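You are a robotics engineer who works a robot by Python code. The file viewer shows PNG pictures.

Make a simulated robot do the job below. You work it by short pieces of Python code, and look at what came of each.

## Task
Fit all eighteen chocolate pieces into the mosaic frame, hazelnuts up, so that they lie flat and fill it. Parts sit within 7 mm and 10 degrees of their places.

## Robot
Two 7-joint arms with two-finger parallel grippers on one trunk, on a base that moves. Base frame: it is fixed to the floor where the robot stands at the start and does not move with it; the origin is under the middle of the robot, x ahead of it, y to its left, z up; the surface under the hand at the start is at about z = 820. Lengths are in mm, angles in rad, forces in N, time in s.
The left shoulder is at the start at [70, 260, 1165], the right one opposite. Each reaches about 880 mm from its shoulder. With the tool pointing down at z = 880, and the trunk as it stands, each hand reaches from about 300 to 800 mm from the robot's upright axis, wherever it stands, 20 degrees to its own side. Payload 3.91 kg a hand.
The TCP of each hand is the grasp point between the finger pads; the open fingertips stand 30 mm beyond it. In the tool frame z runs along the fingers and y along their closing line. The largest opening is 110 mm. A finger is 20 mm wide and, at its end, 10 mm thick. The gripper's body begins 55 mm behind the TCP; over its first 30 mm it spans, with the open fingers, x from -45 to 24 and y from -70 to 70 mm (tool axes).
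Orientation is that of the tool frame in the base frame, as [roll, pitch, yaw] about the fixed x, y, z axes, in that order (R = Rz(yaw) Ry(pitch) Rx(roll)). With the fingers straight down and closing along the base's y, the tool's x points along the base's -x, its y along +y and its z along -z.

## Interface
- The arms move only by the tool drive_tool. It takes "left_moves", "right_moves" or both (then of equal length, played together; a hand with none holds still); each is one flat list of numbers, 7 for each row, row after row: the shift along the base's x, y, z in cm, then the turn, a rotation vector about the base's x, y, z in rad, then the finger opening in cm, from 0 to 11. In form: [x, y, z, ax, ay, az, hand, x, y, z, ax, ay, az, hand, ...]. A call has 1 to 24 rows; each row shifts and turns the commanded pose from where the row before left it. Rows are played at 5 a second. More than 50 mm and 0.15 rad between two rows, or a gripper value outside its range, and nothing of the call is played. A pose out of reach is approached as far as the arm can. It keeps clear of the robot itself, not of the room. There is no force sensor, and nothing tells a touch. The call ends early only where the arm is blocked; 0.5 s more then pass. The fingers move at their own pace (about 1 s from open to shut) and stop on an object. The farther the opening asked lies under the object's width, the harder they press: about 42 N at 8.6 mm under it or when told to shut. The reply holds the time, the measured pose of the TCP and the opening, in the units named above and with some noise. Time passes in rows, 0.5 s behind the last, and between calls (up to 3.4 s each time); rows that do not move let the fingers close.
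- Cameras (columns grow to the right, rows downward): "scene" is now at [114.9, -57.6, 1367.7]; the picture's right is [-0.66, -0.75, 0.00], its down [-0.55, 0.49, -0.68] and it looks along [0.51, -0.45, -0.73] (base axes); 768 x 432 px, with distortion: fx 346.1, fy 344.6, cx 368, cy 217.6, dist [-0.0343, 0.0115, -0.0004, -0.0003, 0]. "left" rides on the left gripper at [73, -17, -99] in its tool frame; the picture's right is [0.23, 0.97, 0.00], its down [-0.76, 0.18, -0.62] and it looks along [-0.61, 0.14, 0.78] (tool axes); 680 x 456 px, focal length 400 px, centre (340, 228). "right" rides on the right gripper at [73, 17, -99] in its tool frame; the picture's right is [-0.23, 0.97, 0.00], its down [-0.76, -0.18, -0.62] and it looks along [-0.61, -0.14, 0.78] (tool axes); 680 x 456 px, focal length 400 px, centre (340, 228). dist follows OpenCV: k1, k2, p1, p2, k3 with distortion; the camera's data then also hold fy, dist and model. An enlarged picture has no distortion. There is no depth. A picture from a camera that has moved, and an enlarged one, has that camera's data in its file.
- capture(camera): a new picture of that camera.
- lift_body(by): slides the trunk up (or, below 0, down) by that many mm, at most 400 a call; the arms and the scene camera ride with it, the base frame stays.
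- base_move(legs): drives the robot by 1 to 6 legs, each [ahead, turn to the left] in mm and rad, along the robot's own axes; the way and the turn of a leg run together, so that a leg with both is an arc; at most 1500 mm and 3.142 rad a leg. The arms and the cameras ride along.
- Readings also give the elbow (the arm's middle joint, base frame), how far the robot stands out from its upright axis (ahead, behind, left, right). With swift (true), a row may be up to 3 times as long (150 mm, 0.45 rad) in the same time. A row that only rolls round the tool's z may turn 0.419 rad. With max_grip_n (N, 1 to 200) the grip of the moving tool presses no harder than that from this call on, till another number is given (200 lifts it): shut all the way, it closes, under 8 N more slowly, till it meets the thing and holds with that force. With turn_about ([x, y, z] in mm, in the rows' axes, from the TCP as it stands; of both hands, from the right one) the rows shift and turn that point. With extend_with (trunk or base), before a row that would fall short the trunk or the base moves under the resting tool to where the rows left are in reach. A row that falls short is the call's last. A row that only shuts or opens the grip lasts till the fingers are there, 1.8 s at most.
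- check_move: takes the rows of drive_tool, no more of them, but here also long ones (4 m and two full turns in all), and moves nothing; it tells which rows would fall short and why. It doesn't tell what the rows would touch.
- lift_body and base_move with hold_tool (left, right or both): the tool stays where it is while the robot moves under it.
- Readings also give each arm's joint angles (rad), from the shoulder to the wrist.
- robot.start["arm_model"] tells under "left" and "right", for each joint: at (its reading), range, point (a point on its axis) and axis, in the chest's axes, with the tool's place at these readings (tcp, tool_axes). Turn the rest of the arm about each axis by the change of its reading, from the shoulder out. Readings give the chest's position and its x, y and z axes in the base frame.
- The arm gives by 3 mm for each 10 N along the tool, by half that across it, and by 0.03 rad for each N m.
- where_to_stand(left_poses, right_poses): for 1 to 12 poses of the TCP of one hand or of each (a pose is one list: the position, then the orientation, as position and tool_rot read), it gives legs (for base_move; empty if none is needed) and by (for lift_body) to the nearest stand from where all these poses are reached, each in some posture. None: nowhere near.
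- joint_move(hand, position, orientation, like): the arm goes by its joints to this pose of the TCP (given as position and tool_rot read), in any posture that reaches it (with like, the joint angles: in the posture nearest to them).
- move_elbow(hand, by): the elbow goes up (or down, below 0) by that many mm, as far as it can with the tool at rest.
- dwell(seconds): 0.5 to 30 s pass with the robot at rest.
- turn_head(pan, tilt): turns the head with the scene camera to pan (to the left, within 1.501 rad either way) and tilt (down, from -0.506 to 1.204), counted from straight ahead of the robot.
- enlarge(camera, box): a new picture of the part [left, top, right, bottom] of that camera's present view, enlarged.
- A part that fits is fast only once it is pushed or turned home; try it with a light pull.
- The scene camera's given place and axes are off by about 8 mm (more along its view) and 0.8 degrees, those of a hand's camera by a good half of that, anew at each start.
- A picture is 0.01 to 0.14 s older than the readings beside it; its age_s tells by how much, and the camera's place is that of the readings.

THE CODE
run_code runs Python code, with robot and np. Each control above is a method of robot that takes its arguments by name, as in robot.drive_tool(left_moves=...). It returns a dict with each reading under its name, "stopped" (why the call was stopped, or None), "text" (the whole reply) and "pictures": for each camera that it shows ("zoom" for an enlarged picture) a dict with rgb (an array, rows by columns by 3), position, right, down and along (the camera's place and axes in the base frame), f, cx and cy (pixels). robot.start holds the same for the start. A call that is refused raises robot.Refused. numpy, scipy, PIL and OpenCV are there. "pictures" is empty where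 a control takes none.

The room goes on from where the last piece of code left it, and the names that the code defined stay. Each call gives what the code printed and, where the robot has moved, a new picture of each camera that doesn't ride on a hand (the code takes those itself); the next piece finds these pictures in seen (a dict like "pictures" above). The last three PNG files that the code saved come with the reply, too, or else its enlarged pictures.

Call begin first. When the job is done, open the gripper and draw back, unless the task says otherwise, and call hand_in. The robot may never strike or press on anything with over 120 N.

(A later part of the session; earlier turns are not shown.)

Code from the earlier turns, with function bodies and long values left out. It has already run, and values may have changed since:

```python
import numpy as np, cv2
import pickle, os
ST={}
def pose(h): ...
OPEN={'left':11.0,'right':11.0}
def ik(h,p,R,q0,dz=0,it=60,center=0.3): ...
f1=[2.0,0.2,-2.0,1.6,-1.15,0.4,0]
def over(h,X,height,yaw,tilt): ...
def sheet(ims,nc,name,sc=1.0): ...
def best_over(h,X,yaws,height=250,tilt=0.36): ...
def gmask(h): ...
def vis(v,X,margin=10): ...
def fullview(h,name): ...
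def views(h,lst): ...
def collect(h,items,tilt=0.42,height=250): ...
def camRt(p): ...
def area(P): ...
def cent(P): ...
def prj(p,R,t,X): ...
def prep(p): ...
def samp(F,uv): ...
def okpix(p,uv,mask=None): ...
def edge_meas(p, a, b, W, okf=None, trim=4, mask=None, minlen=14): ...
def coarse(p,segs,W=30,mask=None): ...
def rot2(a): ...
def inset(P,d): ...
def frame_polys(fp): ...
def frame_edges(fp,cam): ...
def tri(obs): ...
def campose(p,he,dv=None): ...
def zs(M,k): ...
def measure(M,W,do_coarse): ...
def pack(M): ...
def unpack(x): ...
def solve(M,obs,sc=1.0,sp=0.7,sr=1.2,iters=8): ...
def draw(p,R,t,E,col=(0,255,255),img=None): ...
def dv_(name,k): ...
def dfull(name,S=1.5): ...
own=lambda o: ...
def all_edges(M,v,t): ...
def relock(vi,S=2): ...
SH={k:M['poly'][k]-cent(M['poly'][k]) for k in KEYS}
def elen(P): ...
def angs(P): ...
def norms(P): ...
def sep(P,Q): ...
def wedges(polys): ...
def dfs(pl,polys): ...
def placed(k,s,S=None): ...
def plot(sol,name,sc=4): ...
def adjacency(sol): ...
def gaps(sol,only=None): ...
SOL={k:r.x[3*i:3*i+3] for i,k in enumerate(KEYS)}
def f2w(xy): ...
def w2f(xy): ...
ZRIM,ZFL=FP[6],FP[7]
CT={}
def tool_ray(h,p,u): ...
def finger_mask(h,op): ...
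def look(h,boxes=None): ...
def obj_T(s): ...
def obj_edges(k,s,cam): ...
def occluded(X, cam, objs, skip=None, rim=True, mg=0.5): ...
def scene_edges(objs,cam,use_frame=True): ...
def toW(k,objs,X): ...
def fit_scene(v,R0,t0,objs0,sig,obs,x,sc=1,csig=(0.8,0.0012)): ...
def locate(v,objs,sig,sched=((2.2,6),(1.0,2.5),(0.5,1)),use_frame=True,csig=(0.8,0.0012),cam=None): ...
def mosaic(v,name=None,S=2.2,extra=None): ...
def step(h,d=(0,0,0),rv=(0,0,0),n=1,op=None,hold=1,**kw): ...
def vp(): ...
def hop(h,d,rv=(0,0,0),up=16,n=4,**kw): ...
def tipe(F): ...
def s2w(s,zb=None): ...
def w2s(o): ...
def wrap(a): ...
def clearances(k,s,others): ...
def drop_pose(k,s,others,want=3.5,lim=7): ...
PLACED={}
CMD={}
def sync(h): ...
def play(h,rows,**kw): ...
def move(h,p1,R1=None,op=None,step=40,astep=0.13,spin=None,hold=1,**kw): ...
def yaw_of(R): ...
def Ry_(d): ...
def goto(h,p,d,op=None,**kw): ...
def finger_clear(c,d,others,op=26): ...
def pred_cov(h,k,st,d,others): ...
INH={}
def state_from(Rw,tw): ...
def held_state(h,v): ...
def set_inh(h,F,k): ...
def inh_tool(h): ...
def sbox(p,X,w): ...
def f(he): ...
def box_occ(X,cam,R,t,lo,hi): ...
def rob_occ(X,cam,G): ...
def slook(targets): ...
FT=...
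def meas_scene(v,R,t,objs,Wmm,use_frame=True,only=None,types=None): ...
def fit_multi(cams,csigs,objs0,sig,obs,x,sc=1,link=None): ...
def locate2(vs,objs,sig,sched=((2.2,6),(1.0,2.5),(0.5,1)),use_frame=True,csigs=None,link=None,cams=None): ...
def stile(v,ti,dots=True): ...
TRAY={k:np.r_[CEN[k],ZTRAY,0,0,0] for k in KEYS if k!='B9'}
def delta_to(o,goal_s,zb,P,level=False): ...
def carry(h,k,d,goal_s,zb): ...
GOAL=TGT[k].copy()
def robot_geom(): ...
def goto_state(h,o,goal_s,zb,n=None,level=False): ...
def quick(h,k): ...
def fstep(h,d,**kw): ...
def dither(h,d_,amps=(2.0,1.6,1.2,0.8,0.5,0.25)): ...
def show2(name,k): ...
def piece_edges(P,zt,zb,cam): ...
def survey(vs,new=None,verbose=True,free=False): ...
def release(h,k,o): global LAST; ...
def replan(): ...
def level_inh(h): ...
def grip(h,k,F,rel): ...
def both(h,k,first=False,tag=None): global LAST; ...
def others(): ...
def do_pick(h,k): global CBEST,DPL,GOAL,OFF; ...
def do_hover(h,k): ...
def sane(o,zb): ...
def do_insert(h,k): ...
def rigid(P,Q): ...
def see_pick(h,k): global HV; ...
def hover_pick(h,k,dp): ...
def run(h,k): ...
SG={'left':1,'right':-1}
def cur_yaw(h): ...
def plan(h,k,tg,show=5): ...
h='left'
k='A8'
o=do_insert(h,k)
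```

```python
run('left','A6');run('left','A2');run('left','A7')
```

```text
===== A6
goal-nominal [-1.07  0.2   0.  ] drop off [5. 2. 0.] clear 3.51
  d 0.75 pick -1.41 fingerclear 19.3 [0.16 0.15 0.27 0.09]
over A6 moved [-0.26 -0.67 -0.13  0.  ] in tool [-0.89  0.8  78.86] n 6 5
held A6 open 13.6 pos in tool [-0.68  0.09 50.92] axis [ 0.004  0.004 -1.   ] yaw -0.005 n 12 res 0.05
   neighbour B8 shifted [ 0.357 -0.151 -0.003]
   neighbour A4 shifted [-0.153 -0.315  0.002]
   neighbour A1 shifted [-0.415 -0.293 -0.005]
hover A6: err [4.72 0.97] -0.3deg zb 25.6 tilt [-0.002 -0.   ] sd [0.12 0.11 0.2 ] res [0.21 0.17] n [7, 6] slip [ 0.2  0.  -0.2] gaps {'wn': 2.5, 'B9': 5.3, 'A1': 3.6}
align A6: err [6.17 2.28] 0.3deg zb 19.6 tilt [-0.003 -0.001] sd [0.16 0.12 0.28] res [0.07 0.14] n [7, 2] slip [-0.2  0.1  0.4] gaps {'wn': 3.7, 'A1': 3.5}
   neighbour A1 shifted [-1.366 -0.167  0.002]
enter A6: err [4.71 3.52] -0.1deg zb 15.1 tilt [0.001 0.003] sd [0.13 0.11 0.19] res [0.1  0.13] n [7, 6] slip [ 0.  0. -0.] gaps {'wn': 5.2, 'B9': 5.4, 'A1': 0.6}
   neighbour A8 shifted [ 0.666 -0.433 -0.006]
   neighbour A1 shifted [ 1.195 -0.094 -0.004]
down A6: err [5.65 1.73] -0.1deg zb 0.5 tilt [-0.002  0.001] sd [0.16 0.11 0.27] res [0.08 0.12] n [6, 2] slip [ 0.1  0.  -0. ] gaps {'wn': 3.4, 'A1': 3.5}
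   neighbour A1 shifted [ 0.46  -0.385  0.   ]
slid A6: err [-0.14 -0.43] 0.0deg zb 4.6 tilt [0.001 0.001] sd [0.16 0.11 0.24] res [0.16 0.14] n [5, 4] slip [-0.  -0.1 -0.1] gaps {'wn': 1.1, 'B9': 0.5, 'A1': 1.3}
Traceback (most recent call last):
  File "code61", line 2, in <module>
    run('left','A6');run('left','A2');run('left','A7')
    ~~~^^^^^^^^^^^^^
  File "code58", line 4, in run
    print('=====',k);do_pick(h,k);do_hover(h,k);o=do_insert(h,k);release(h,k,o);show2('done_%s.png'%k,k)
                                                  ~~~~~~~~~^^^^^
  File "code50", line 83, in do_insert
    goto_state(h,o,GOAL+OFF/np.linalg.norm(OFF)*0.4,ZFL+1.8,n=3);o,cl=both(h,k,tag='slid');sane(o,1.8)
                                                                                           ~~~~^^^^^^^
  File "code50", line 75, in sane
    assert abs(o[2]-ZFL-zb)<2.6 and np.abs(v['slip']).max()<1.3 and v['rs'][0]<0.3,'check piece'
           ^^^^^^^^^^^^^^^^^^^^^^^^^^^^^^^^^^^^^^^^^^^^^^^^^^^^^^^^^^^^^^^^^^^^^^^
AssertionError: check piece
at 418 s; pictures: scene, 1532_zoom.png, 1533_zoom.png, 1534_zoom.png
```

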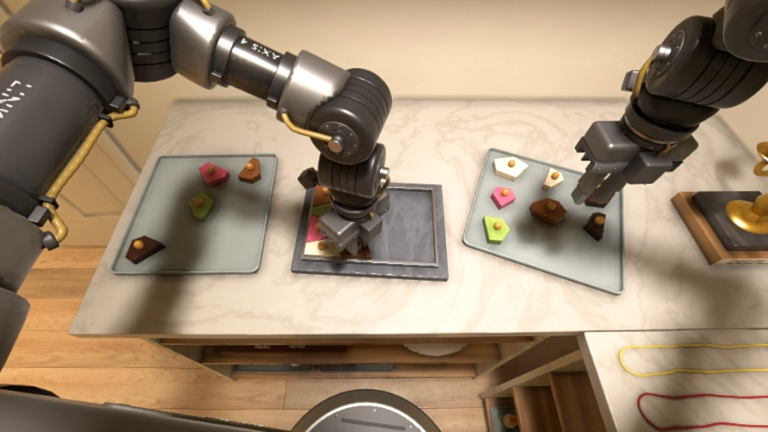

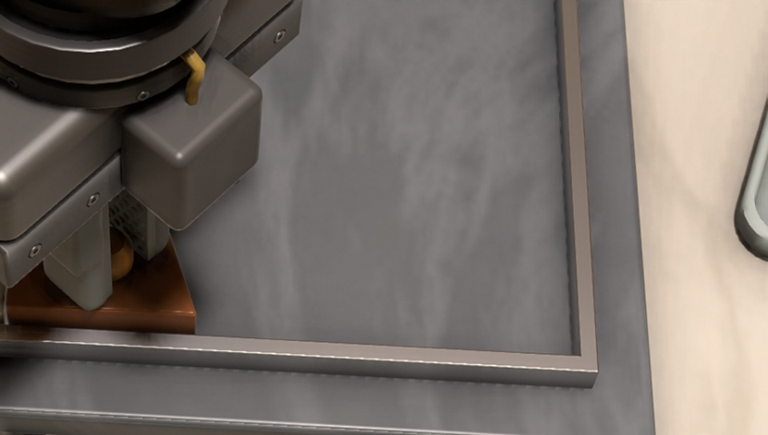

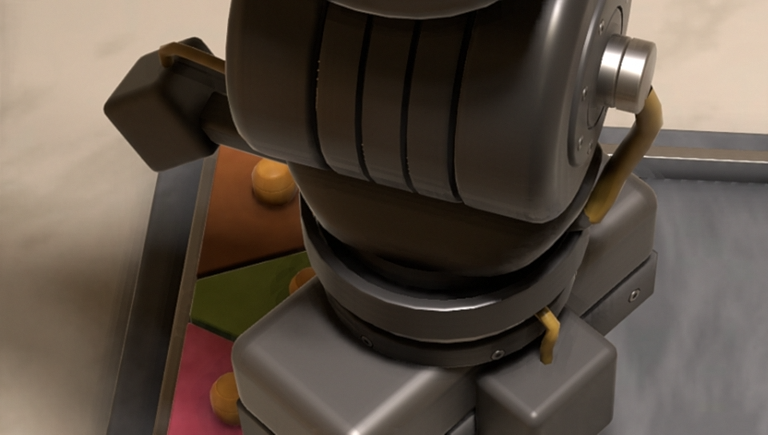

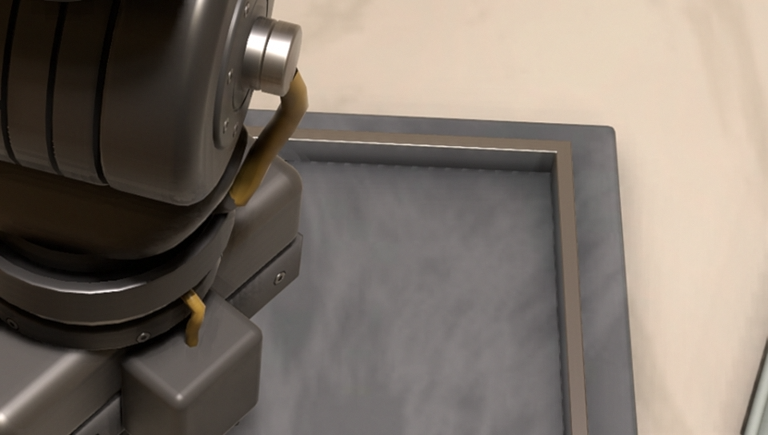

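```python
h='left';k='A6'
v,s,o,cl=LAST
print(v['fit']['dt'],v['fit']['dr'],v['fit']['csd'],v['tcp'][0],v['fit']['P'],CMD[h][0],inh_tool(h))
print([(q['k'],q['i'],q['ty'],round(float(q['e'].mean()),2),round(float(q['s']),2)) for q in v['fit']['obs']])
mosaic(v,'dbg4.png',2.6);
```

```text
[0.15183788 0.14436868 0.47776846] [-0.00045892  0.00021952  0.00018044] [0.20824102 0.17136724 0.2376551  0.00088275 0.00113677 0.00082672] [ 449.6 -446.2  890.8] [ 449.83217338 -447.13585848  891.59609942] [ 450.51102423 -446.68680141  890.07111368] (array([-0.53448482,  0.15194385, 50.88606497]), array([-3.41931079e-17, -8.04609319e-18, -1.00000000e+00]))
[('F', 0, 'iv', 0.16, 0.4), ('F', 0, 'o', -0.07, 0.63), ('F', 0, 'o', 0.24, 0.34), ('F', 0, 'o', -0.08, 0.28), ('F', 1, 'iv', -0.16, 0.36), ('F', 1, 'o', 0.03, 0.4), ('F', 1, 'f', -0.05, 0.34), ('B9', 2, 's', -0.02, 0.45), ('B9', 2, 's', 0.02, 0.61), ('B9', 3, 's', -0.08, 0.67), ('B9', 4, 's', 0.03, 0.67), ('A1', 0, 's', 0.01, 0.62), ('A1', 0, 's', 0.02, 0.85), ('A1', 3, 't', 0.3, 0.74), ('A1', 4, 's', -0.0, 0.74), ('A6', 0, 's', 0.04, 0.58), ('A6', 1, 's', -0.16, 0.57), ('A6', 2, 't', 0.05, 0.35), ('A6', 3, 't', -0.16, 0.3), ('A6', 4, 's', -0.04, 0.46)]
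at 418 s; pictures: dbg4.png
```

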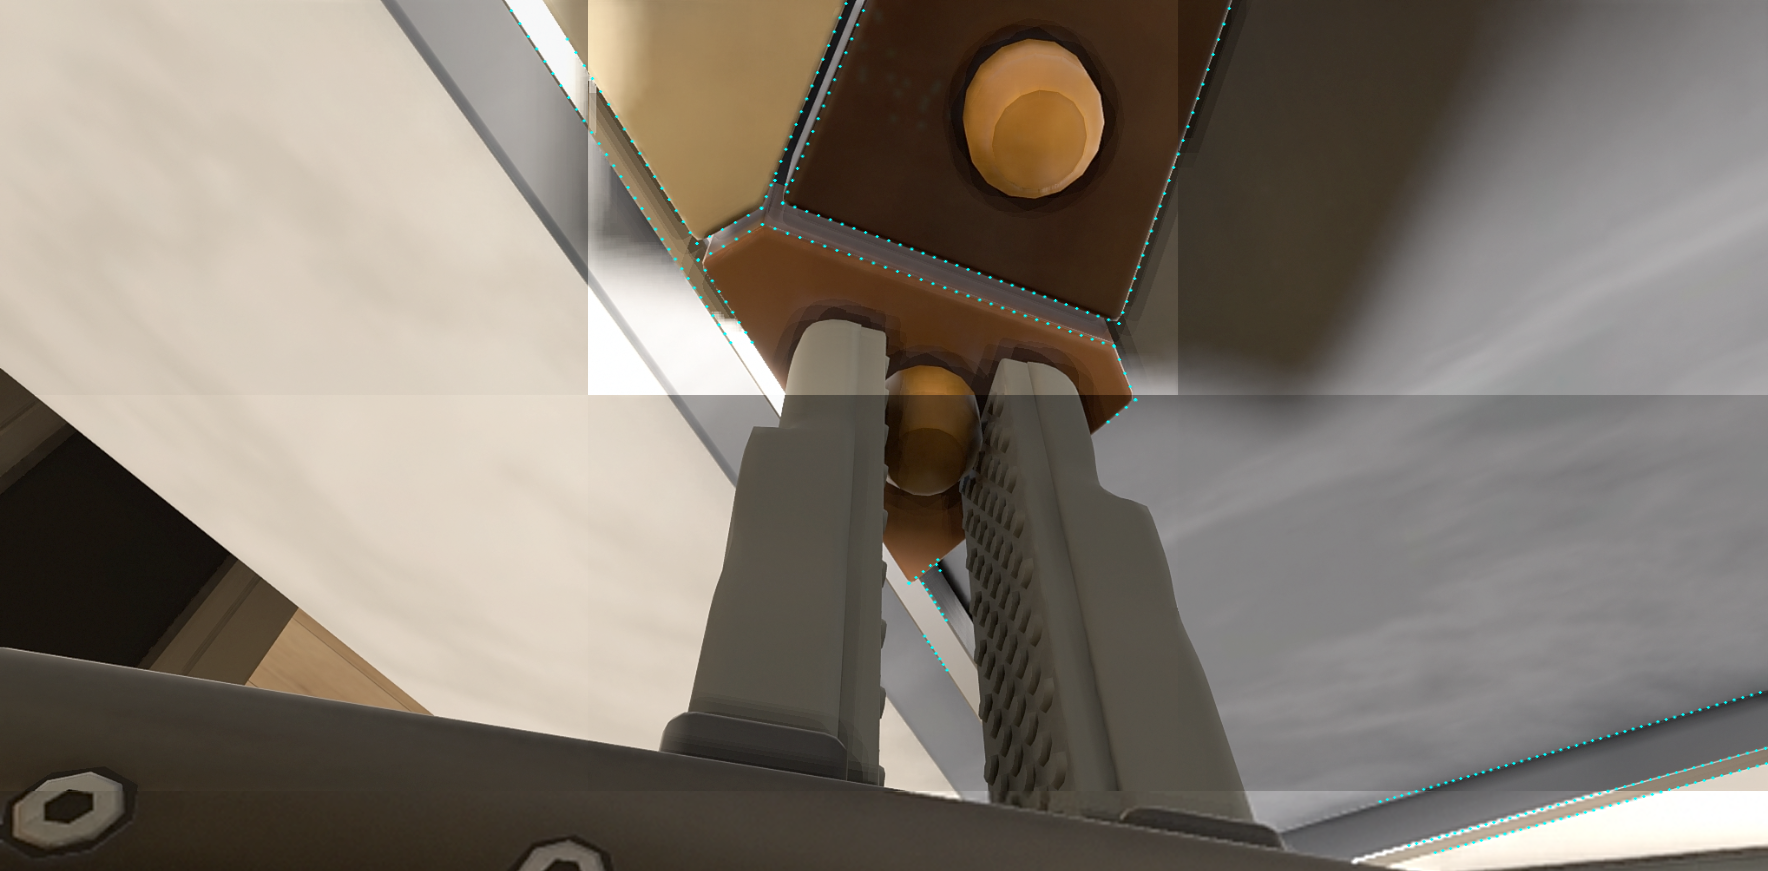

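```python
def sane(o,zb):
    v=LAST[0]
    assert abs(o[2]-ZFL-zb)<3.2 and np.abs(v['slip']).max()<1.3 and v['rs'][0]<0.3,'check piece'
def toward(h,k,o,goal,g_,zprev,zb,tag,n=None):
    e=w2s(o)-goal;ez=(o[2]-ZFL-zprev) if zprev is not None else 0
    goto_state(h,o,w2s(o)-g_*np.r_[e[:2],wrap(e[2])],ZFL+zb+0.4*ez,n=n);o,cl=both(h,k,tag=tag);sane(o,zb);return o
def finish(h,k,o,zp):
    for i in range(2):
        if np.linalg.norm((w2s(o)-GOAL)[:2])<0.9: break
        o=toward(h,k,o,GOAL,0.75,zp,1.8,'trim');zp=1.8
    o=toward(h,k,o,GOAL,0.7,zp,-0.4,'set')
    for i in range(2):
        if o[2]-ZFL<0.9: break
        o=toward(h,k,o,GOAL,0.5,None,-0.2,'set')
    return o
def do_insert(h,k):
    o,cl=LAST[2:]
    o=toward(h,k,o,GOAL+OFF,0.5,21.5,13,'enter')
    o=toward(h,k,o,GOAL+OFF,0.6,13,3,'down');zp=3
    if np.linalg.norm(OFF)>1: o=toward(h,k,o,GOAL+OFF/np.linalg.norm(OFF)*0.3,1,3,2,'slid',n=3);zp=2
    return finish(h,k,o,zp)
o=finish(h,k,o,1.8);release(h,k,o);show2('done_A6.png',k)
run('left','A2')
```

```text
neighbour A1 shifted [-0.68  -0.078  0.   ]
set A6: err [-0.12  0.53] 1.0deg zb -0.6 tilt [-0.    -0.002] sd [0.16 0.11 0.24] res [0.04 0.17] n [3, 4] slip [-0.6  0.5  1.3] gaps {'wn': 1.6, 'B9': 0.6, 'A1': -0.2}
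Traceback (most recent call last):
  File "code63", line 23, in <module>
    o=finish(h,k,o,1.8);release(h,k,o);show2('done_A6.png',k)
  File "code63", line 12, in finish
    o=toward(h,k,o,GOAL,0.7,zp,-0.4,'set')
  File "code63", line 7, in toward
    goto_state(h,o,w2s(o)-g_*np.r_[e[:2],wrap(e[2])],ZFL+zb+0.4*ez,n=n);o,cl=both(h,k,tag=tag);sane(o,zb);return o
                                                                                               ~~~~^^^^^^
  File "code63", line 4, in sane
    assert abs(o[2]-ZFL-zb)<3.2 and np.abs(v['slip']).max()<1.3 and v['rs'][0]<0.3,'check piece'
           ^^^^^^^^^^^^^^^^^^^^^^^^^^^^^^^^^^^^^^^^^^^^^^^^^^^^^^^^^^^^^^^^^^^^^^^
AssertionError: check piece
at 419 s; pictures: scene, 1546_zoom.png, 1547_zoom.png, 1548_zoom.png
```

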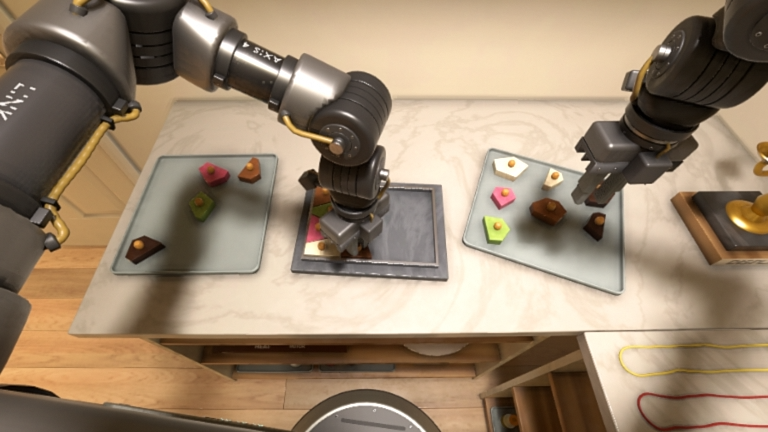

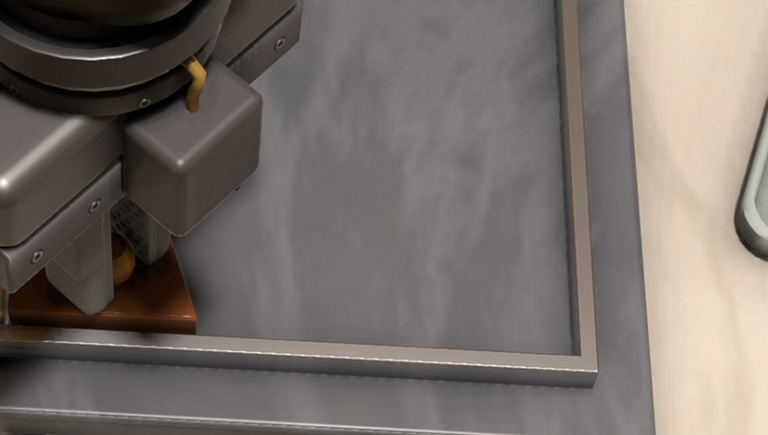

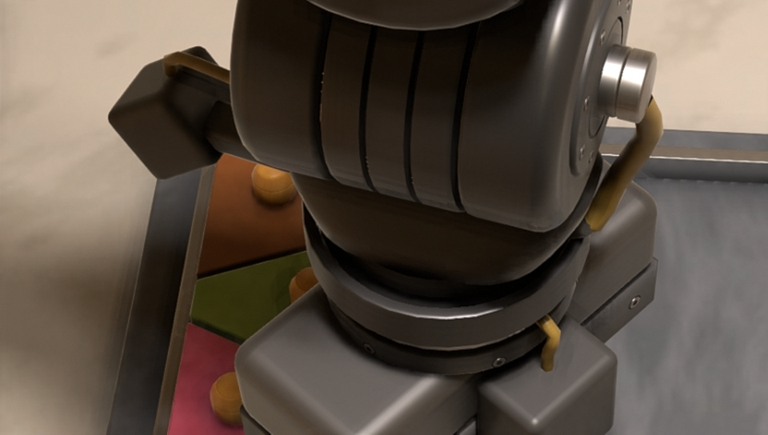

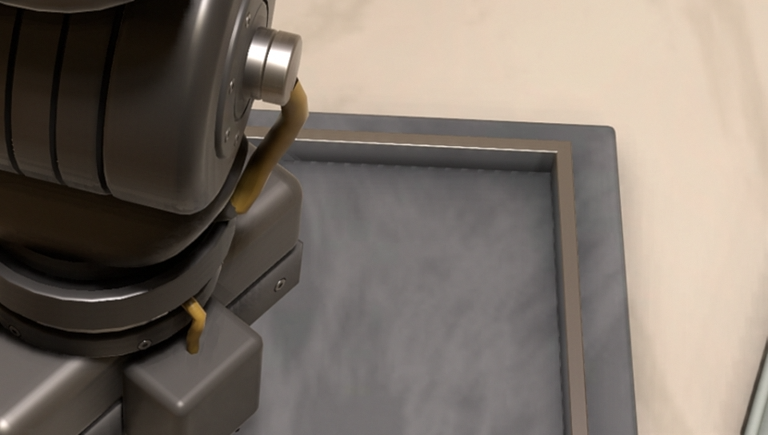

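```python
def crowded(k,Aw,Bw,objs):
    m=((Aw+Bw)/2)[:2]
    for l,o in objs.items():
        if l==k or np.linalg.norm(o[:2]-m)>70: continue
        if k!='F' and abs(o[2]-objs[k][2])>12: continue
        if k=='F': continue
        P=SH[l]@rot2(o[3]).T+o[:2]
        if ((m-P)*norms(P)).sum(1).max()<3.5: return True
    return False
HELD=[None]
def meas_scene(v,R,t,objs,Wmm,use_frame=True,only=None,types=None):
    obs=[];sc=v['h']=='scene';dmax=1200 if sc else 420
    for k,i,ty,A,B in scene_edges(objs,t,use_frame):
        Aw,Bw=toW(k,objs,A),toW(k,objs,B);Wk=Wmm
        if crowded(k,Aw,Bw,objs):
            if Wmm>1.2: continue
            Wk=min(Wmm,0.65)
        if k==HELD[0] and not sc: Wk=min(Wk,0.7)
        ss=np.linspace(0,1,max(12,int(np.linalg.norm(A-B))));X=Aw+ss[:,None]*(Bw-Aw);dep=(X-t)@R[:,2]
        good=(dep>60)&(dep<dmax)
        if good.sum()<5: continue
        if not sc: u=prj(v,R,t,X);good&=(u[:,0]>0)&(u[:,0]<680)&(u[:,1]>0)&(u[:,1]<456)
        if good.sum()<5: continue
        near={l:o for l,o in objs.items() if np.linalg.norm(X[::4,:2]-o[:2],axis=1).min()<100}
        good&=~occluded(X,t,near,skip=k,rim=k!='F',mg=max(0.7 if (ty in 'bf' or sc) else 0.2,0.8*Wk if Wk>1.2 else 0))
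        if sc: good&=~rob_occ(X,t,v['G'])
        if good.sum()<4: continue
        for ti,p in enumerate(v['tiles']):
            H_,W_=p['rgb'].shape[:2]
            uu=prj(p,R,t,X);ins=good&(uu[:,0]>0)&(uu[:,0]<W_)&(uu[:,1]>0)&(uu[:,1]<H_)
            if ins.sum()<4: continue
            idx=np.where(ins)[0];i0,i1=idx[0],idx[-1];d=dep[idx].mean()
            al=np.linalg.norm(uu[i0:i1+1]-uu[i0],axis=1);al/=al[-1];gg=ins[i0:i1+1].astype(float)
            W=max(2.0,Wk*p['f']/d)
            m=edge_meas(p,uu[i0],uu[i1],W,okf=lambda s:np.interp(s,al,gg)>0.99,mask=v['mask'],trim=3 if sc else 5,minlen=16 if sc else 20)
            if m is None or m[1]<0.035: continue
            obs.append(dict(k=k,i=i,ty=ty,A=A,B=B,xy=(m[0]-[p['cx'],p['cy']])/p['f'],s=m[1],L=m[2]*d/p['f'],d=d,ti=ti,px=m[0],w=1.6 if sc else 1))
    return obs
_both=both
def both(h,k,first=False,tag=None):
    HELD[0]=None if first else k
    try: return _both(h,k,first,tag)
    finally: HELD[0]=None
t_,R_=CT[h];INH[h]=(INH[h][0],R_.T@(np.array([-0.53,0.15,50.89])-t_))
o,cl=both(h,k,tag='set');print(ST['left_position'])
release(h,k,o);show2('done_A6.png',k)
```

```text
neighbour A1 shifted [-0.451 -0.29  -0.   ]
set A6: err [-0.01  0.45] 0.7deg zb -0.3 tilt [-0.002 -0.001] sd [0.17 0.12 0.25] res [0.07 0.18] n [4, 4] slip [-0.3  0.3  0.7] gaps {'wn': 1.6, 'B9': 0.7, 'A1': -0.4}
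[450.5, -446.8, 886.7]
LIES A6: err [ 0.15 -0.05] 0.8deg zb 0.5 sd [0.1  0.09 0.15] res [0.07 0.12] n [5, 7] gaps {'wn': 1.1, 'B9': 0.9, 'A1': -0.2}
at 422 s; pictures: scene, done_A6.png
```

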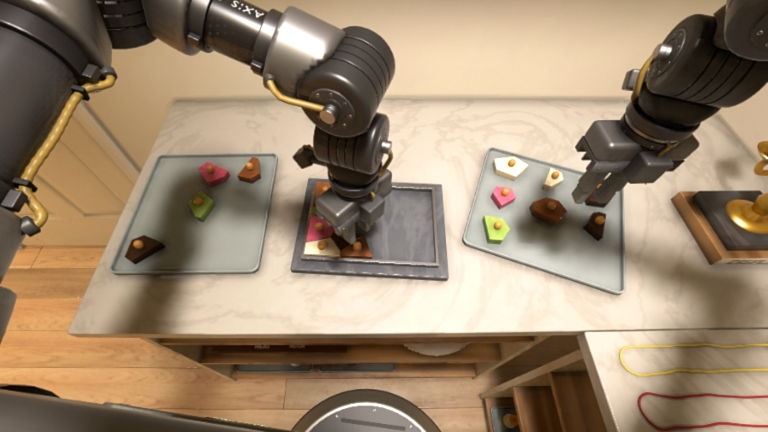

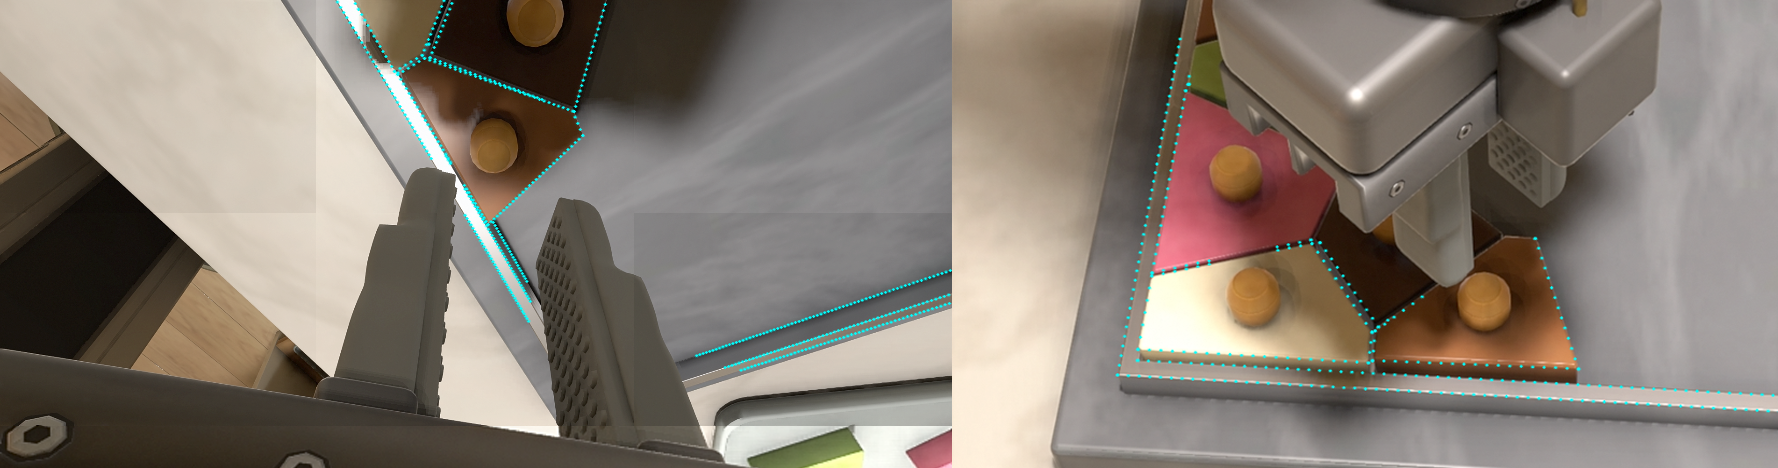

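```python
def overview(h,fxy,height=235,d=0.0):
    p=CMD[h][0]
    if p[2]<945: move(h,np.r_[p[:2],960],hold=0)
    d0=cur_yaw(h);P,R=over(h,np.r_[f2w(fxy),854],height,np.pi+d,0.45)
    goto(h,np.r_[P[:2],P[2]],d,op=11,hold=0)
    move(h,P,R,hold=3)
    v=look(h,[[x,y,x+170,y+114] for y in(0,114,228) for x in(110,275,440)])
    move(h,P,Ry_(d),op=3.6,hold=0)
    return v
PARK={'left':np.r_[650,-250,975.],'right':np.r_[395,-760,975.]}
def full_survey(h,pts,sig=0.7,name='sv.png'):
    vs=[overview(h,p) for p in pts]
    goto(h,PARK[h],0,hold=3);vs.append(slook(FT))
    S=np.array([sig,sig,1e-5,0.02,1e-6,1e-6])
    F=locate2(vs,dict(PLACED),{l:S for l in PLACED},sched=((1.8,5),(1.0,2.5),(0.65,1.5),(0.5,1)))
    print('shifts',{l:(w2s(F['objs'][l])-w2s(PLACED[l]))[:2].round(1).tolist() for l in PLACED})
    PLACED.update(F['objs']);report()
    mosaic(vs[0],name,2.6);return vs
def report():
    o=others();print('from nominal',{l:[*(o[l]-SOL[l])[:2].round(1).tolist(),round(float(np.degrees(wrap(o[l][2]-SOL[l][2]))),1)] for l in o})
    print('gaps',[(n,g_.round(1).tolist()) for n,g_ in gaps(o)])
PLACED['A1']=s2w(SOL['A1']+[-1.05,0.27,0.008])
vs=full_survey('left',[(-60,0)])
sheet([stile(vs[-1],0),stile(vs[-1],2)],2,'sv_s.png')
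```

```text
shifts {'B9': [-0.0, -0.1], 'B8': [0.1, -0.2], 'A4': [-0.1, 0.1], 'A8': [-0.1, -0.5], 'A9': [-0.2, -0.1], 'A1': [0.1, 0.6], 'A6': [0.0, 0.5]}
from nominal {'B9': [-0.4, -0.5, -0.1], 'B8': [-0.4, -0.9, 0.0], 'A4': [-0.5, 0.3, 0.2], 'A8': [-0.1, -0.2, -0.1], 'A9': [0.4, 0.3, 0.2], 'A1': [-1.0, 0.9, 0.3], 'A6': [-0.9, 0.6, 0.6]}
gaps [('A1A8', [0.0, 0.2]), ('A1B8', [0.7, 0.1]), ('A1B9', [1.6, 1.8]), ('A1A6', [2.0, 1.7]), ('A4A8', [2.0, 2.3]), ('A4A9', [2.2, 2.3]), ('A6B9', [0.9, 1.0]), ('A8A9', [2.0, 2.0]), ('A8B8', [1.8, 2.0]), ('B8B9', [0.7, 1.0]), ('A4w', [1.1, 1.2]), ('A4w', [0.8, 1.0]), ('A6w', [1.8, 2.4]), ('A8w', [1.4, 1.5]), ('A9w', [0.9, 1.1]), ('B8w', [0.9, 1.0]), ('B9w', [0.8, 0.8]), ('B9w', [0.7, 0.6])]
at 432 s; pictures: scene, sv.png, sv_s.png
```

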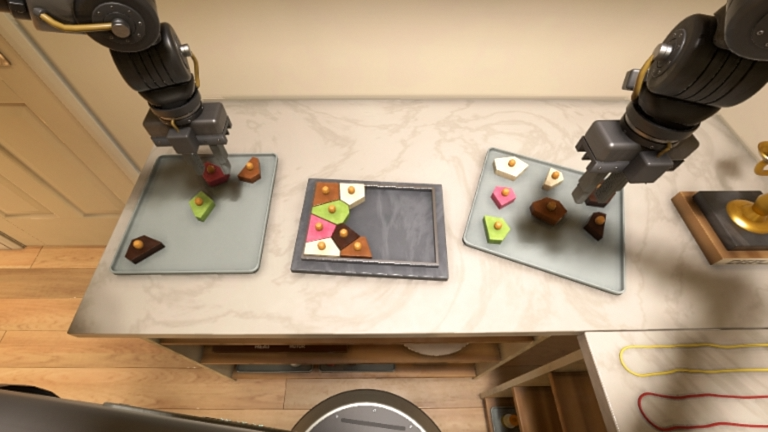

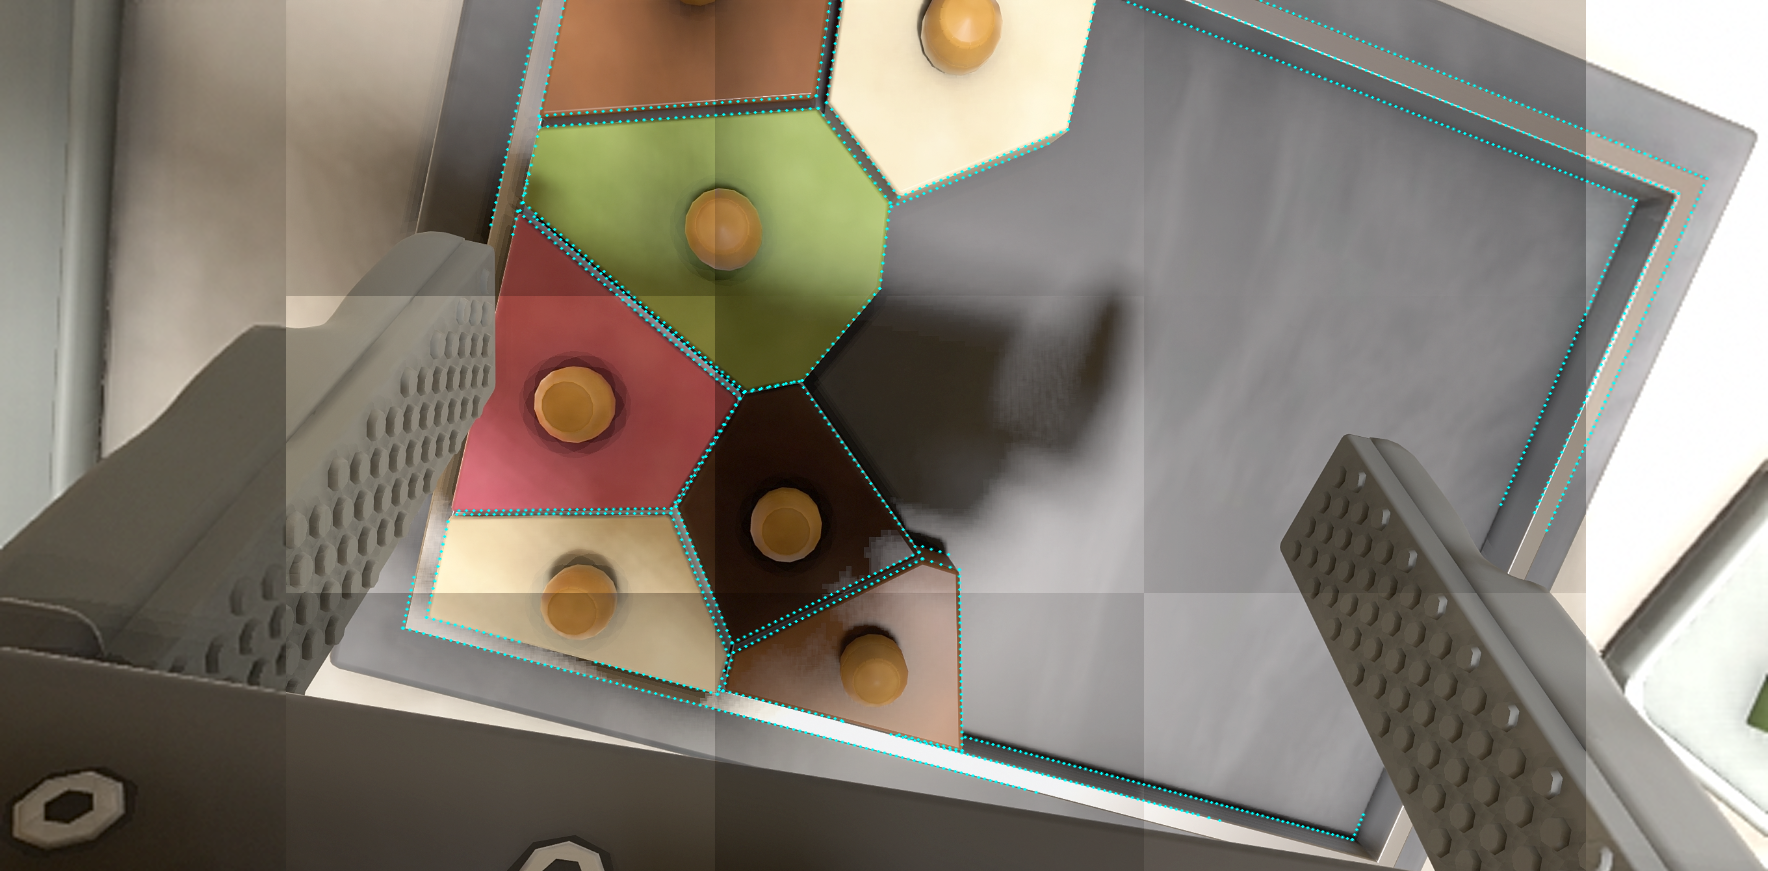

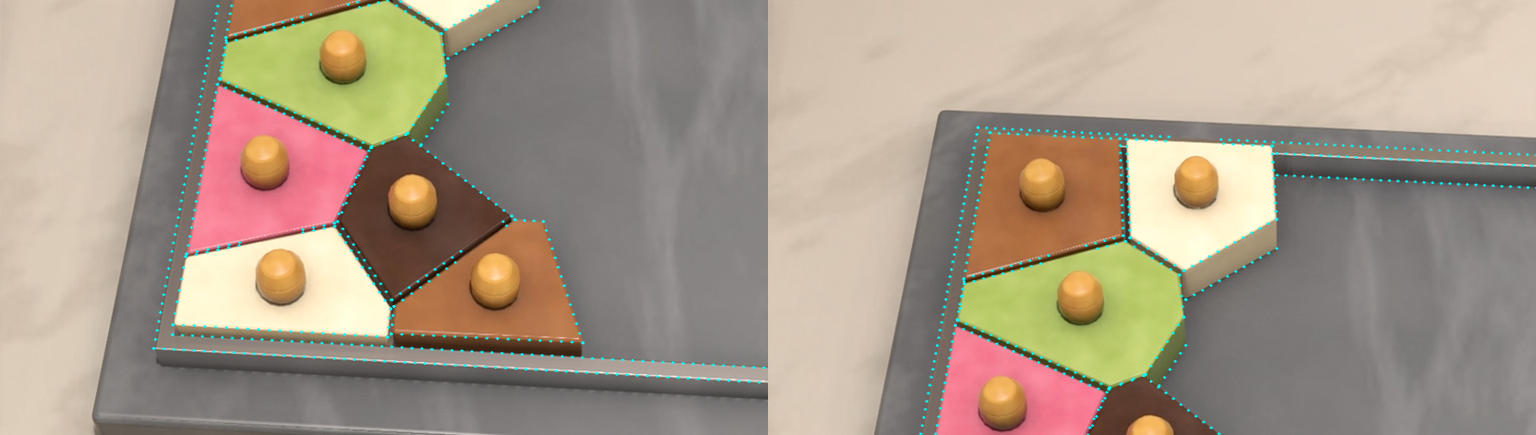

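```python
PSIG=np.array([0.25,0.25,1e-5,0.007,1e-6,1e-6])
def both(h,k,first=False,tag=None):
    HELD[0]=None if first else k;keep=dict(PLACED)
    try: return _both(h,k,first,tag)
    finally: HELD[0]=None;PLACED.update(keep)
def report(only=None):
    o=others();print('from nominal',{l:[*(o[l]-SOL[l])[:2].round(1).tolist(),round(float(np.degrees(wrap(o[l][2]-SOL[l][2]))),1)] for l in o if only in(None,l)})
    print('gaps',[(n,g_.round(1).tolist()) for n,g_ in gaps(o,only)])
def full_survey(h,pts,sig=0.5,name='sv.png',new=None,first=[]):
    vs=[overview(h,p) for p in pts]
    goto(h,PARK[h],0,hold=3);vs.append(slook(FT))
    S=np.array([sig,sig,1e-5,0.015,1e-6,1e-6]);sg={l:S for l in PLACED}
    if new: sg[new]=np.array([1,1,1e-5,0.03,1e-6,1e-6])
    F=locate2(vs,dict(PLACED),sg,sched=((1.8,5),(1.0,2.5),(0.65,1.5),(0.5,1)))
    sh={l:(w2s(F['objs'][l])-w2s(PLACED[l]))[:2] for l in PLACED}
    print('shifts',{l:x.round(1).tolist() for l,x in sh.items() if np.linalg.norm(x)>0.3})
    res={l:np.median([np.abs(q['e']).mean() for v in vs for q in v['fit']['obs'] if q['k']==l] or [9]) for l in PLACED}
    print('worst residual',max(res,key=res.get),round(max(res.values()),2))
    PLACED.update(F['objs']);report(new);pickle.dump(PLACED,open('placed.pkl','wb'))
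    mosaic(vs[0],name,2.0);return vs
def release(h,k,o):
    step(h,op=2.4,hold=2)
    step(h,(0,0,26),n=4,hold=0);step(h,(0,0,44),n=2,hold=1)
    PLACED[k]=o*[1,1,0,1,0,0]+[0,0,ZFL,0,0,0]
    global SV
    SV=full_survey(h,[np.clip(SOL[k][:2]+[-15,15],[-70,-25],[70,40])],name='done_%s.png'%k,new=k)
def run(h,k):
    print('=====',k);do_pick(h,k);do_hover(h,k);o=do_insert(h,k);release(h,k,o)
run('left','A2');run('left','A7')
```

```text
===== A2
goal-nominal [-0.66  0.28  0.  ] drop off [4.5 3.  0. ] clear 3.58
  d -0.25 pick -0.45 fingerclear 12.9 [0.15 0.1  0.18 0.14]
over A2 moved [ 0.79 -0.19  0.16  0.  ] in tool [-0.56  0.13 76.29] n 7 6
held A2 open 13.9 pos in tool [4.000e-02 2.400e-01 5.264e+01] axis [ 0.007 -0.006 -1.   ] yaw -0.001 n 11 res 0.1
   neighbour A4 shifted [-0.354 -0.016 -0.002]
   neighbour A8 shifted [ 0.214  0.306 -0.003]
   neighbour A1 shifted [ 0.383  0.234 -0.008]
hover A2: err [3.94 3.78] -0.3deg zb 24.8 tilt [-0.006  0.003] sd [0.09 0.08 0.12] res [0.24 0.12] n [7, 31] slip [ 0.2 -0.1 -0.3] gaps {'A8': 3.1, 'A6': 4.6}
   neighbour A8 shifted [ 0.209  0.307 -0.003]
   neighbour A1 shifted [ 0.396  0.266 -0.006]
align A2: err [5.11 2.92] 0.2deg zb 21.8 tilt [-0.006  0.002] sd [0.09 0.08 0.12] res [0.23 0.11] n [7, 31] slip [ 0.  -0.  -0.1] gaps {'A8': 4.4, 'A6': 3.8}
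   neighbour A8 shifted [ 0.203  0.295 -0.002]
   neighbour A1 shifted [ 0.466  0.234 -0.005]
enter A2: err [5.2  3.15] 0.7deg zb 13.8 tilt [-0.004  0.001] sd [0.08 0.08 0.1 ] res [0.16 0.12] n [8, 30] slip [ 0.  -0.1 -0.2] gaps {'A8': 4.3, 'A6': 4.0}
   neighbour A1 shifted [ 0.927 -0.137 -0.002]
down A2: err [4.55 2.4 ] -0.1deg zb 3.3 tilt [-0.005  0.007] sd [0.09 0.08 0.11] res [0.13 0.2 ] n [8, 21] slip [-0.1  0.   0.3] gaps {'A8': 4.0, 'A1': 5.2, 'A6': 3.3}
   neighbour A1 shifted [ 0.406  0.259 -0.004]
slid A2: err [-1.04 -0.25] 0.1deg zb 2.1 tilt [-0.003  0.003] sd [0.1  0.07 0.11] res [0.15 0.13] n [8, 21] slip [ 0.2 -0.1 -0.2] gaps {'A8': -0.1, 'A1': 0.1, 'A6': 0.6}
   neighbour A1 shifted [ 0.266  0.395 -0.003]
trim A2: err [0.17 0.78] -0.0deg zb 2.3 tilt [-0.002  0.006] sd [0.1  0.08 0.12] res [0.18 0.1 ] n [7, 21] slip [0.  0.  0.2] gaps {'A8': 0.6, 'A1': 1.9, 'A6': 1.6}
   neighbour A1 shifted [ 0.157  0.432 -0.001]
set A2: err [0.55 0.52] 0.0deg zb -0.4 tilt [-0.002  0.005] sd [0.1  0.08 0.12] res [0.21 0.13] n [7, 21] slip [-0.  -0.1  0.1] gaps {'A8': 1.0, 'A1': 2.0, 'A6': 1.3}
shifts {'A4': [0.1, -0.3], 'A1': [0.5, -0.3]}
worst residual A8 0.12
from nominal {'A2': [0.0, 0.8, 0.0]}
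gaps [('A1A2', [1.7, 1.8]), ('A2A6', [1.3, 1.4]), ('A2A8', [1.1, 1.2])]
===== A7
goal-nominal [-0.24  0.48  0.  ] drop off [6.5 1.5 0. ] clear 3.47
  d 0.50 pick 1.46 fingerclear 10.0 [0.2  0.11 0.26 0.06]
over A7 moved [-1.08  0.55 -0.13 -0.  ] in tool [ 2.11  0.38 78.17] n 7 6
held A7 open 13.4 pos in tool [-1.74 -0.11 52.24] axis [-0.002  0.    -1.   ] yaw -0.012 n 9 res 0.12
hover A7: err [6.22 2.73] 0.5deg zb 24.6 tilt [0.001 0.004] sd [0.1  0.09 0.15] res [0.1  0.16] n [8, 14] slip [ 0.3  0.3 -0.7] gaps {'A9': 2.4, 'A2': 4.4}
align A7: err [7.36 1.93] -0.0deg zb 22.2 tilt [0.001 0.004] sd [0.1  0.09 0.15] res [0.09 0.17] n [8, 14] slip [ 0.   0.  -0.1] gaps {'A9': 3.7, 'A2': 4.0}
enter A7: err [7.14 2.  ] 0.6deg zb 11.8 tilt [ 0.007 -0.001] sd [0.12 0.09 0.22] res [0.24 0.24] n [8, 8] slip [-0.4 -0.2  0.2] gaps {'A9': 3.6, 'A2': 3.8}
down A7: err [7.23 0.7 ] -0.2deg zb 2.9 tilt [0.004 0.001] sd [0.13 0.1  0.25] res [0.06 0.27] n [6, 9] slip [-0.3  0.1  0.5] gaps {'A9': 4.6, 'A2': 2.8}
   neighbour A9 shifted [ 0.777  0.312 -0.   ]
slid A7: err [-1.43  0.07] 0.6deg zb 3.5 tilt [0.003 0.001] sd [0.14 0.09 0.24] res [0.13 0.31] n [6, 8] slip [ 0.3 -0.3 -0.4] gaps {'A8': -0.2, 'A9': 0.3, 'A2': 0.2}
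   neighbour A9 shifted [0.751 0.349 0.001]
trim A7: err [0.58 0.07] -0.5deg zb 2.0 tilt [ 0.006 -0.   ] sd [0.12 0.08 0.2 ] res [0.11 0.17] n [6, 8] slip [-0.4  0.2  0.6] gaps {'A8': 2.0, 'A9': 1.4, 'A2': 0.7}
   neighbour A9 shifted [0.542 0.368 0.005]
set A7: err [0.41 0.61] 0.1deg zb -0.6 tilt [0.002 0.002] sd [0.14 0.11 0.31] res [0.18 0.19] n [4, 8] slip [0.  0.  0.2] gaps {'A8': 1.8, 'A9': 0.8, 'A2': 1.3}
shifts {'A9': [-0.5, 0.5], 'A1': [-0.2, 0.6], 'A6': [0.1, 0.3], 'A7': [-0.4, 0.7]}
worst residual A7 0.18
from nominal {'A7': [-0.2, 1.8, 0.5]}
gaps [('A2A7', [2.2, 1.6]), ('A7A9', [0.4, 0.4]), ('A7A8', [1.4, 1.6])]
at 495 s; pictures: scene, done_A2.png, done_A7.png
```

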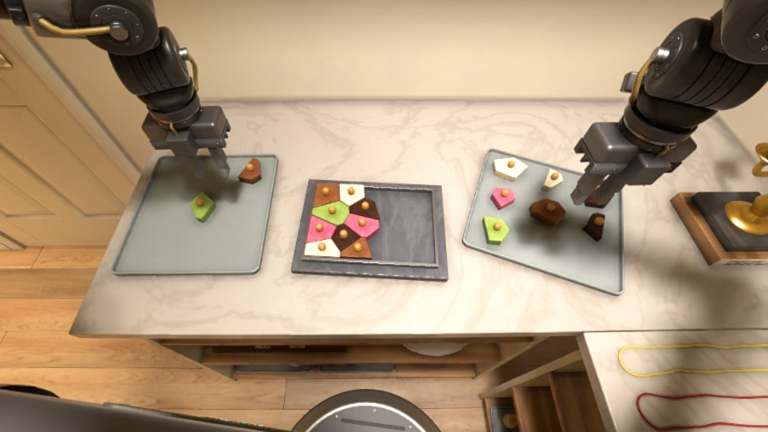

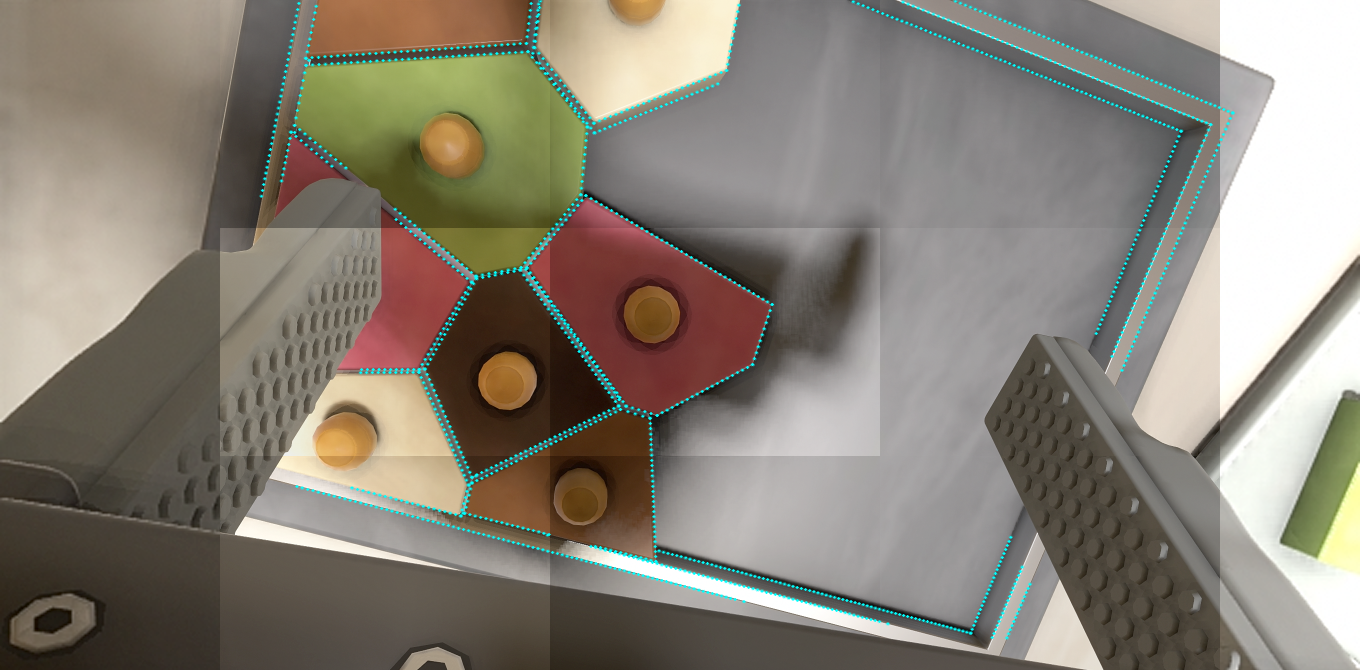

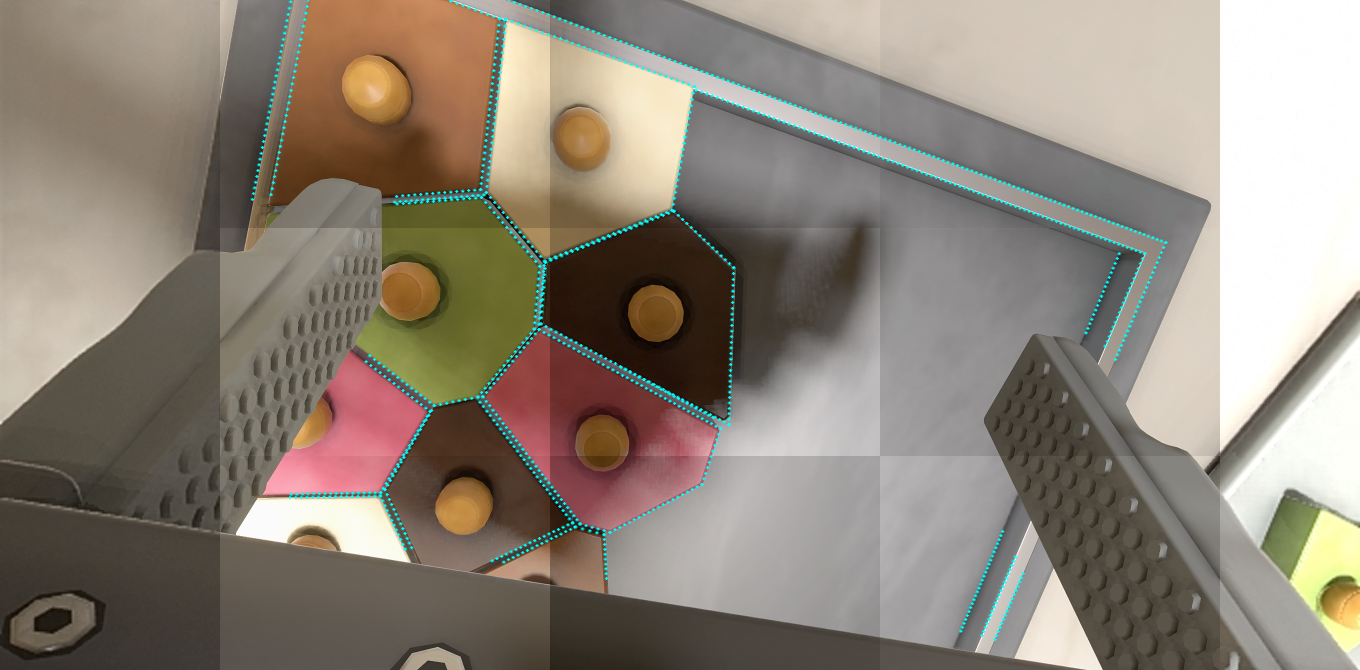

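```python
def finish(h,k,o,zp):
    for i in range(2):
        if np.linalg.norm((w2s(o)-GOAL)[:2])<0.9: break
        o=toward(h,k,o,GOAL,0.7,zp,1.8,'trim');zp=1.8
    o=toward(h,k,o,GOAL,0.7,zp,-0.2,'set')
    for i in range(4):
        if o[2]-ZFL<0.9 and np.linalg.norm((w2s(o)-GOAL)[:2])<0.55: break
        o=toward(h,k,o,GOAL,0.7,None,0.2 if o[2]-ZFL<0.9 else -0.1,'set')
    return o
def nudge(h,k,goal=None):
    global GOAL,OFF
    st=PLACED.pop(k);GOAL=replan()[k] if goal is None else goal;PLACED[k]=st
    print('nudge',k,'by',(GOAL-w2s(st)).round(2))
    oth={l:o for l,o in PLACED.items() if l!=k};qq=ik(h,np.r_[st[:2],890],Ry_(0),f1)[0][6];out=[]
    for d in np.arange(-2,2.01,0.25):
        fc=finger_clear(st[:2],d,oth,28)
        if abs(qq+SG[h]*d)<2.4 and fc>4: out.append((np.linalg.norm(pred_cov(h,k,st,d,oth)*[1,1,0.5,1])+0.3/fc,d,fc))
    _,d,fc=min(out);print('yaw',d,'finger clearance',fc)
    goto(h,np.r_[st[:2],962],d,op=2.7);move(h,np.r_[st[:2],ZFL+50.6+27],step=15,hold=3)
    v=look(h);F=locate2([v],dict(PLACED),{l:PSIG for l in PLACED});rel=F['Rt'].T@(F['objs'][k][:3]-F['P']);print('rel',rel.round(2))
    dd=F['Rt']@(rel-[0,0,50.6]);assert np.linalg.norm(dd[:2])<5 and abs(dd[2]+27)<4
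    o_=OPEN[h];play(h,[[dd[0]/10,dd[1]/10,dd[2]/60,0,0,0,o_]]+[[0,0,dd[2]/60,0,0,0,o_]]*5+[[0,0,0,0,0,0,o_]])
    v=look(h);F=locate2([v],dict(PLACED),{l:PSIG for l in PLACED});rel=F['Rt'].T@(F['objs'][k][:3]-F['P']);print('rel',rel.round(2))
    if abs(rel[1])>0.8: step(h,F['Rt']@[0,0.7*rel[1],0],hold=2)
    set_inh(h,F,k);t_,R_=CT[h];INH[h]=(INH[h][0],R_.T@(np.array([rel[0],0.15,rel[2]])-t_));level_inh(h)
    OPEN[h]=0;play(h,[[0,0,0,0,0,0,0]]*3,max_grip_n=20);assert 10<ST[h+'_opening']<17
    PLACED.pop(k);step(h,(0,0,2.0),hold=2)
    o,cl=both(h,k,True,'held')
    o=toward(h,k,o,GOAL,0.85,2,1.8,'move');o=finish(h,k,o,1.8);release(h,k,o)
nudge('left','A7')
```

```text
nudge A7 by [-0.32 -1.01 -0.01]
yaw 0.5 finger clearance 10.924832819496675
rel [-1.11 -1.76 77.3 ]
rel [-0.31  0.98 51.09]
held A7: err [1.17 0.  ] 0.1deg zb 2.1 tilt [-0.001 -0.007] sd [0.12 0.08 0.18] res [0.11 0.13] n [5, 8] slip [-1.   0.1  0.2] gaps {'A8': 2.2, 'A9': 1.6, 'A2': 0.9}
   neighbour A4 shifted [-0.354  0.038 -0.005]
move A7: err [-0.48 -0.44] -0.0deg zb 0.9 tilt [-0.002 -0.003] sd [0.11 0.09 0.21] res [0.08 0.12] n [5, 8] slip [-0.  -0.1  0.5] gaps {'A8': 0.5, 'A9': 0.9, 'A2': 0.2}
   neighbour A4 shifted [-0.364  0.04  -0.005]
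set A7: err [-0.29 -0.1 ] -0.2deg zb -0.7 tilt [-0.003 -0.003] sd [0.11 0.08 0.2 ] res [0.08 0.1 ] n [5, 8] slip [ 0.  -0.   0.3] gaps {'A8': 0.8, 'A9': 0.6, 'A2': 0.6}
shifts {'A7': [-0.4, 0.8]}
worst residual B8 0.14
from nominal {'A7': [-1.2, 1.5, 0.3]}
gaps [('A2A7', [1.6, 1.1]), ('A7A9', [0.2, 0.2]), ('A7A8', [0.7, 0.8])]
at 517 s; pictures: scene, done_A7.png
```

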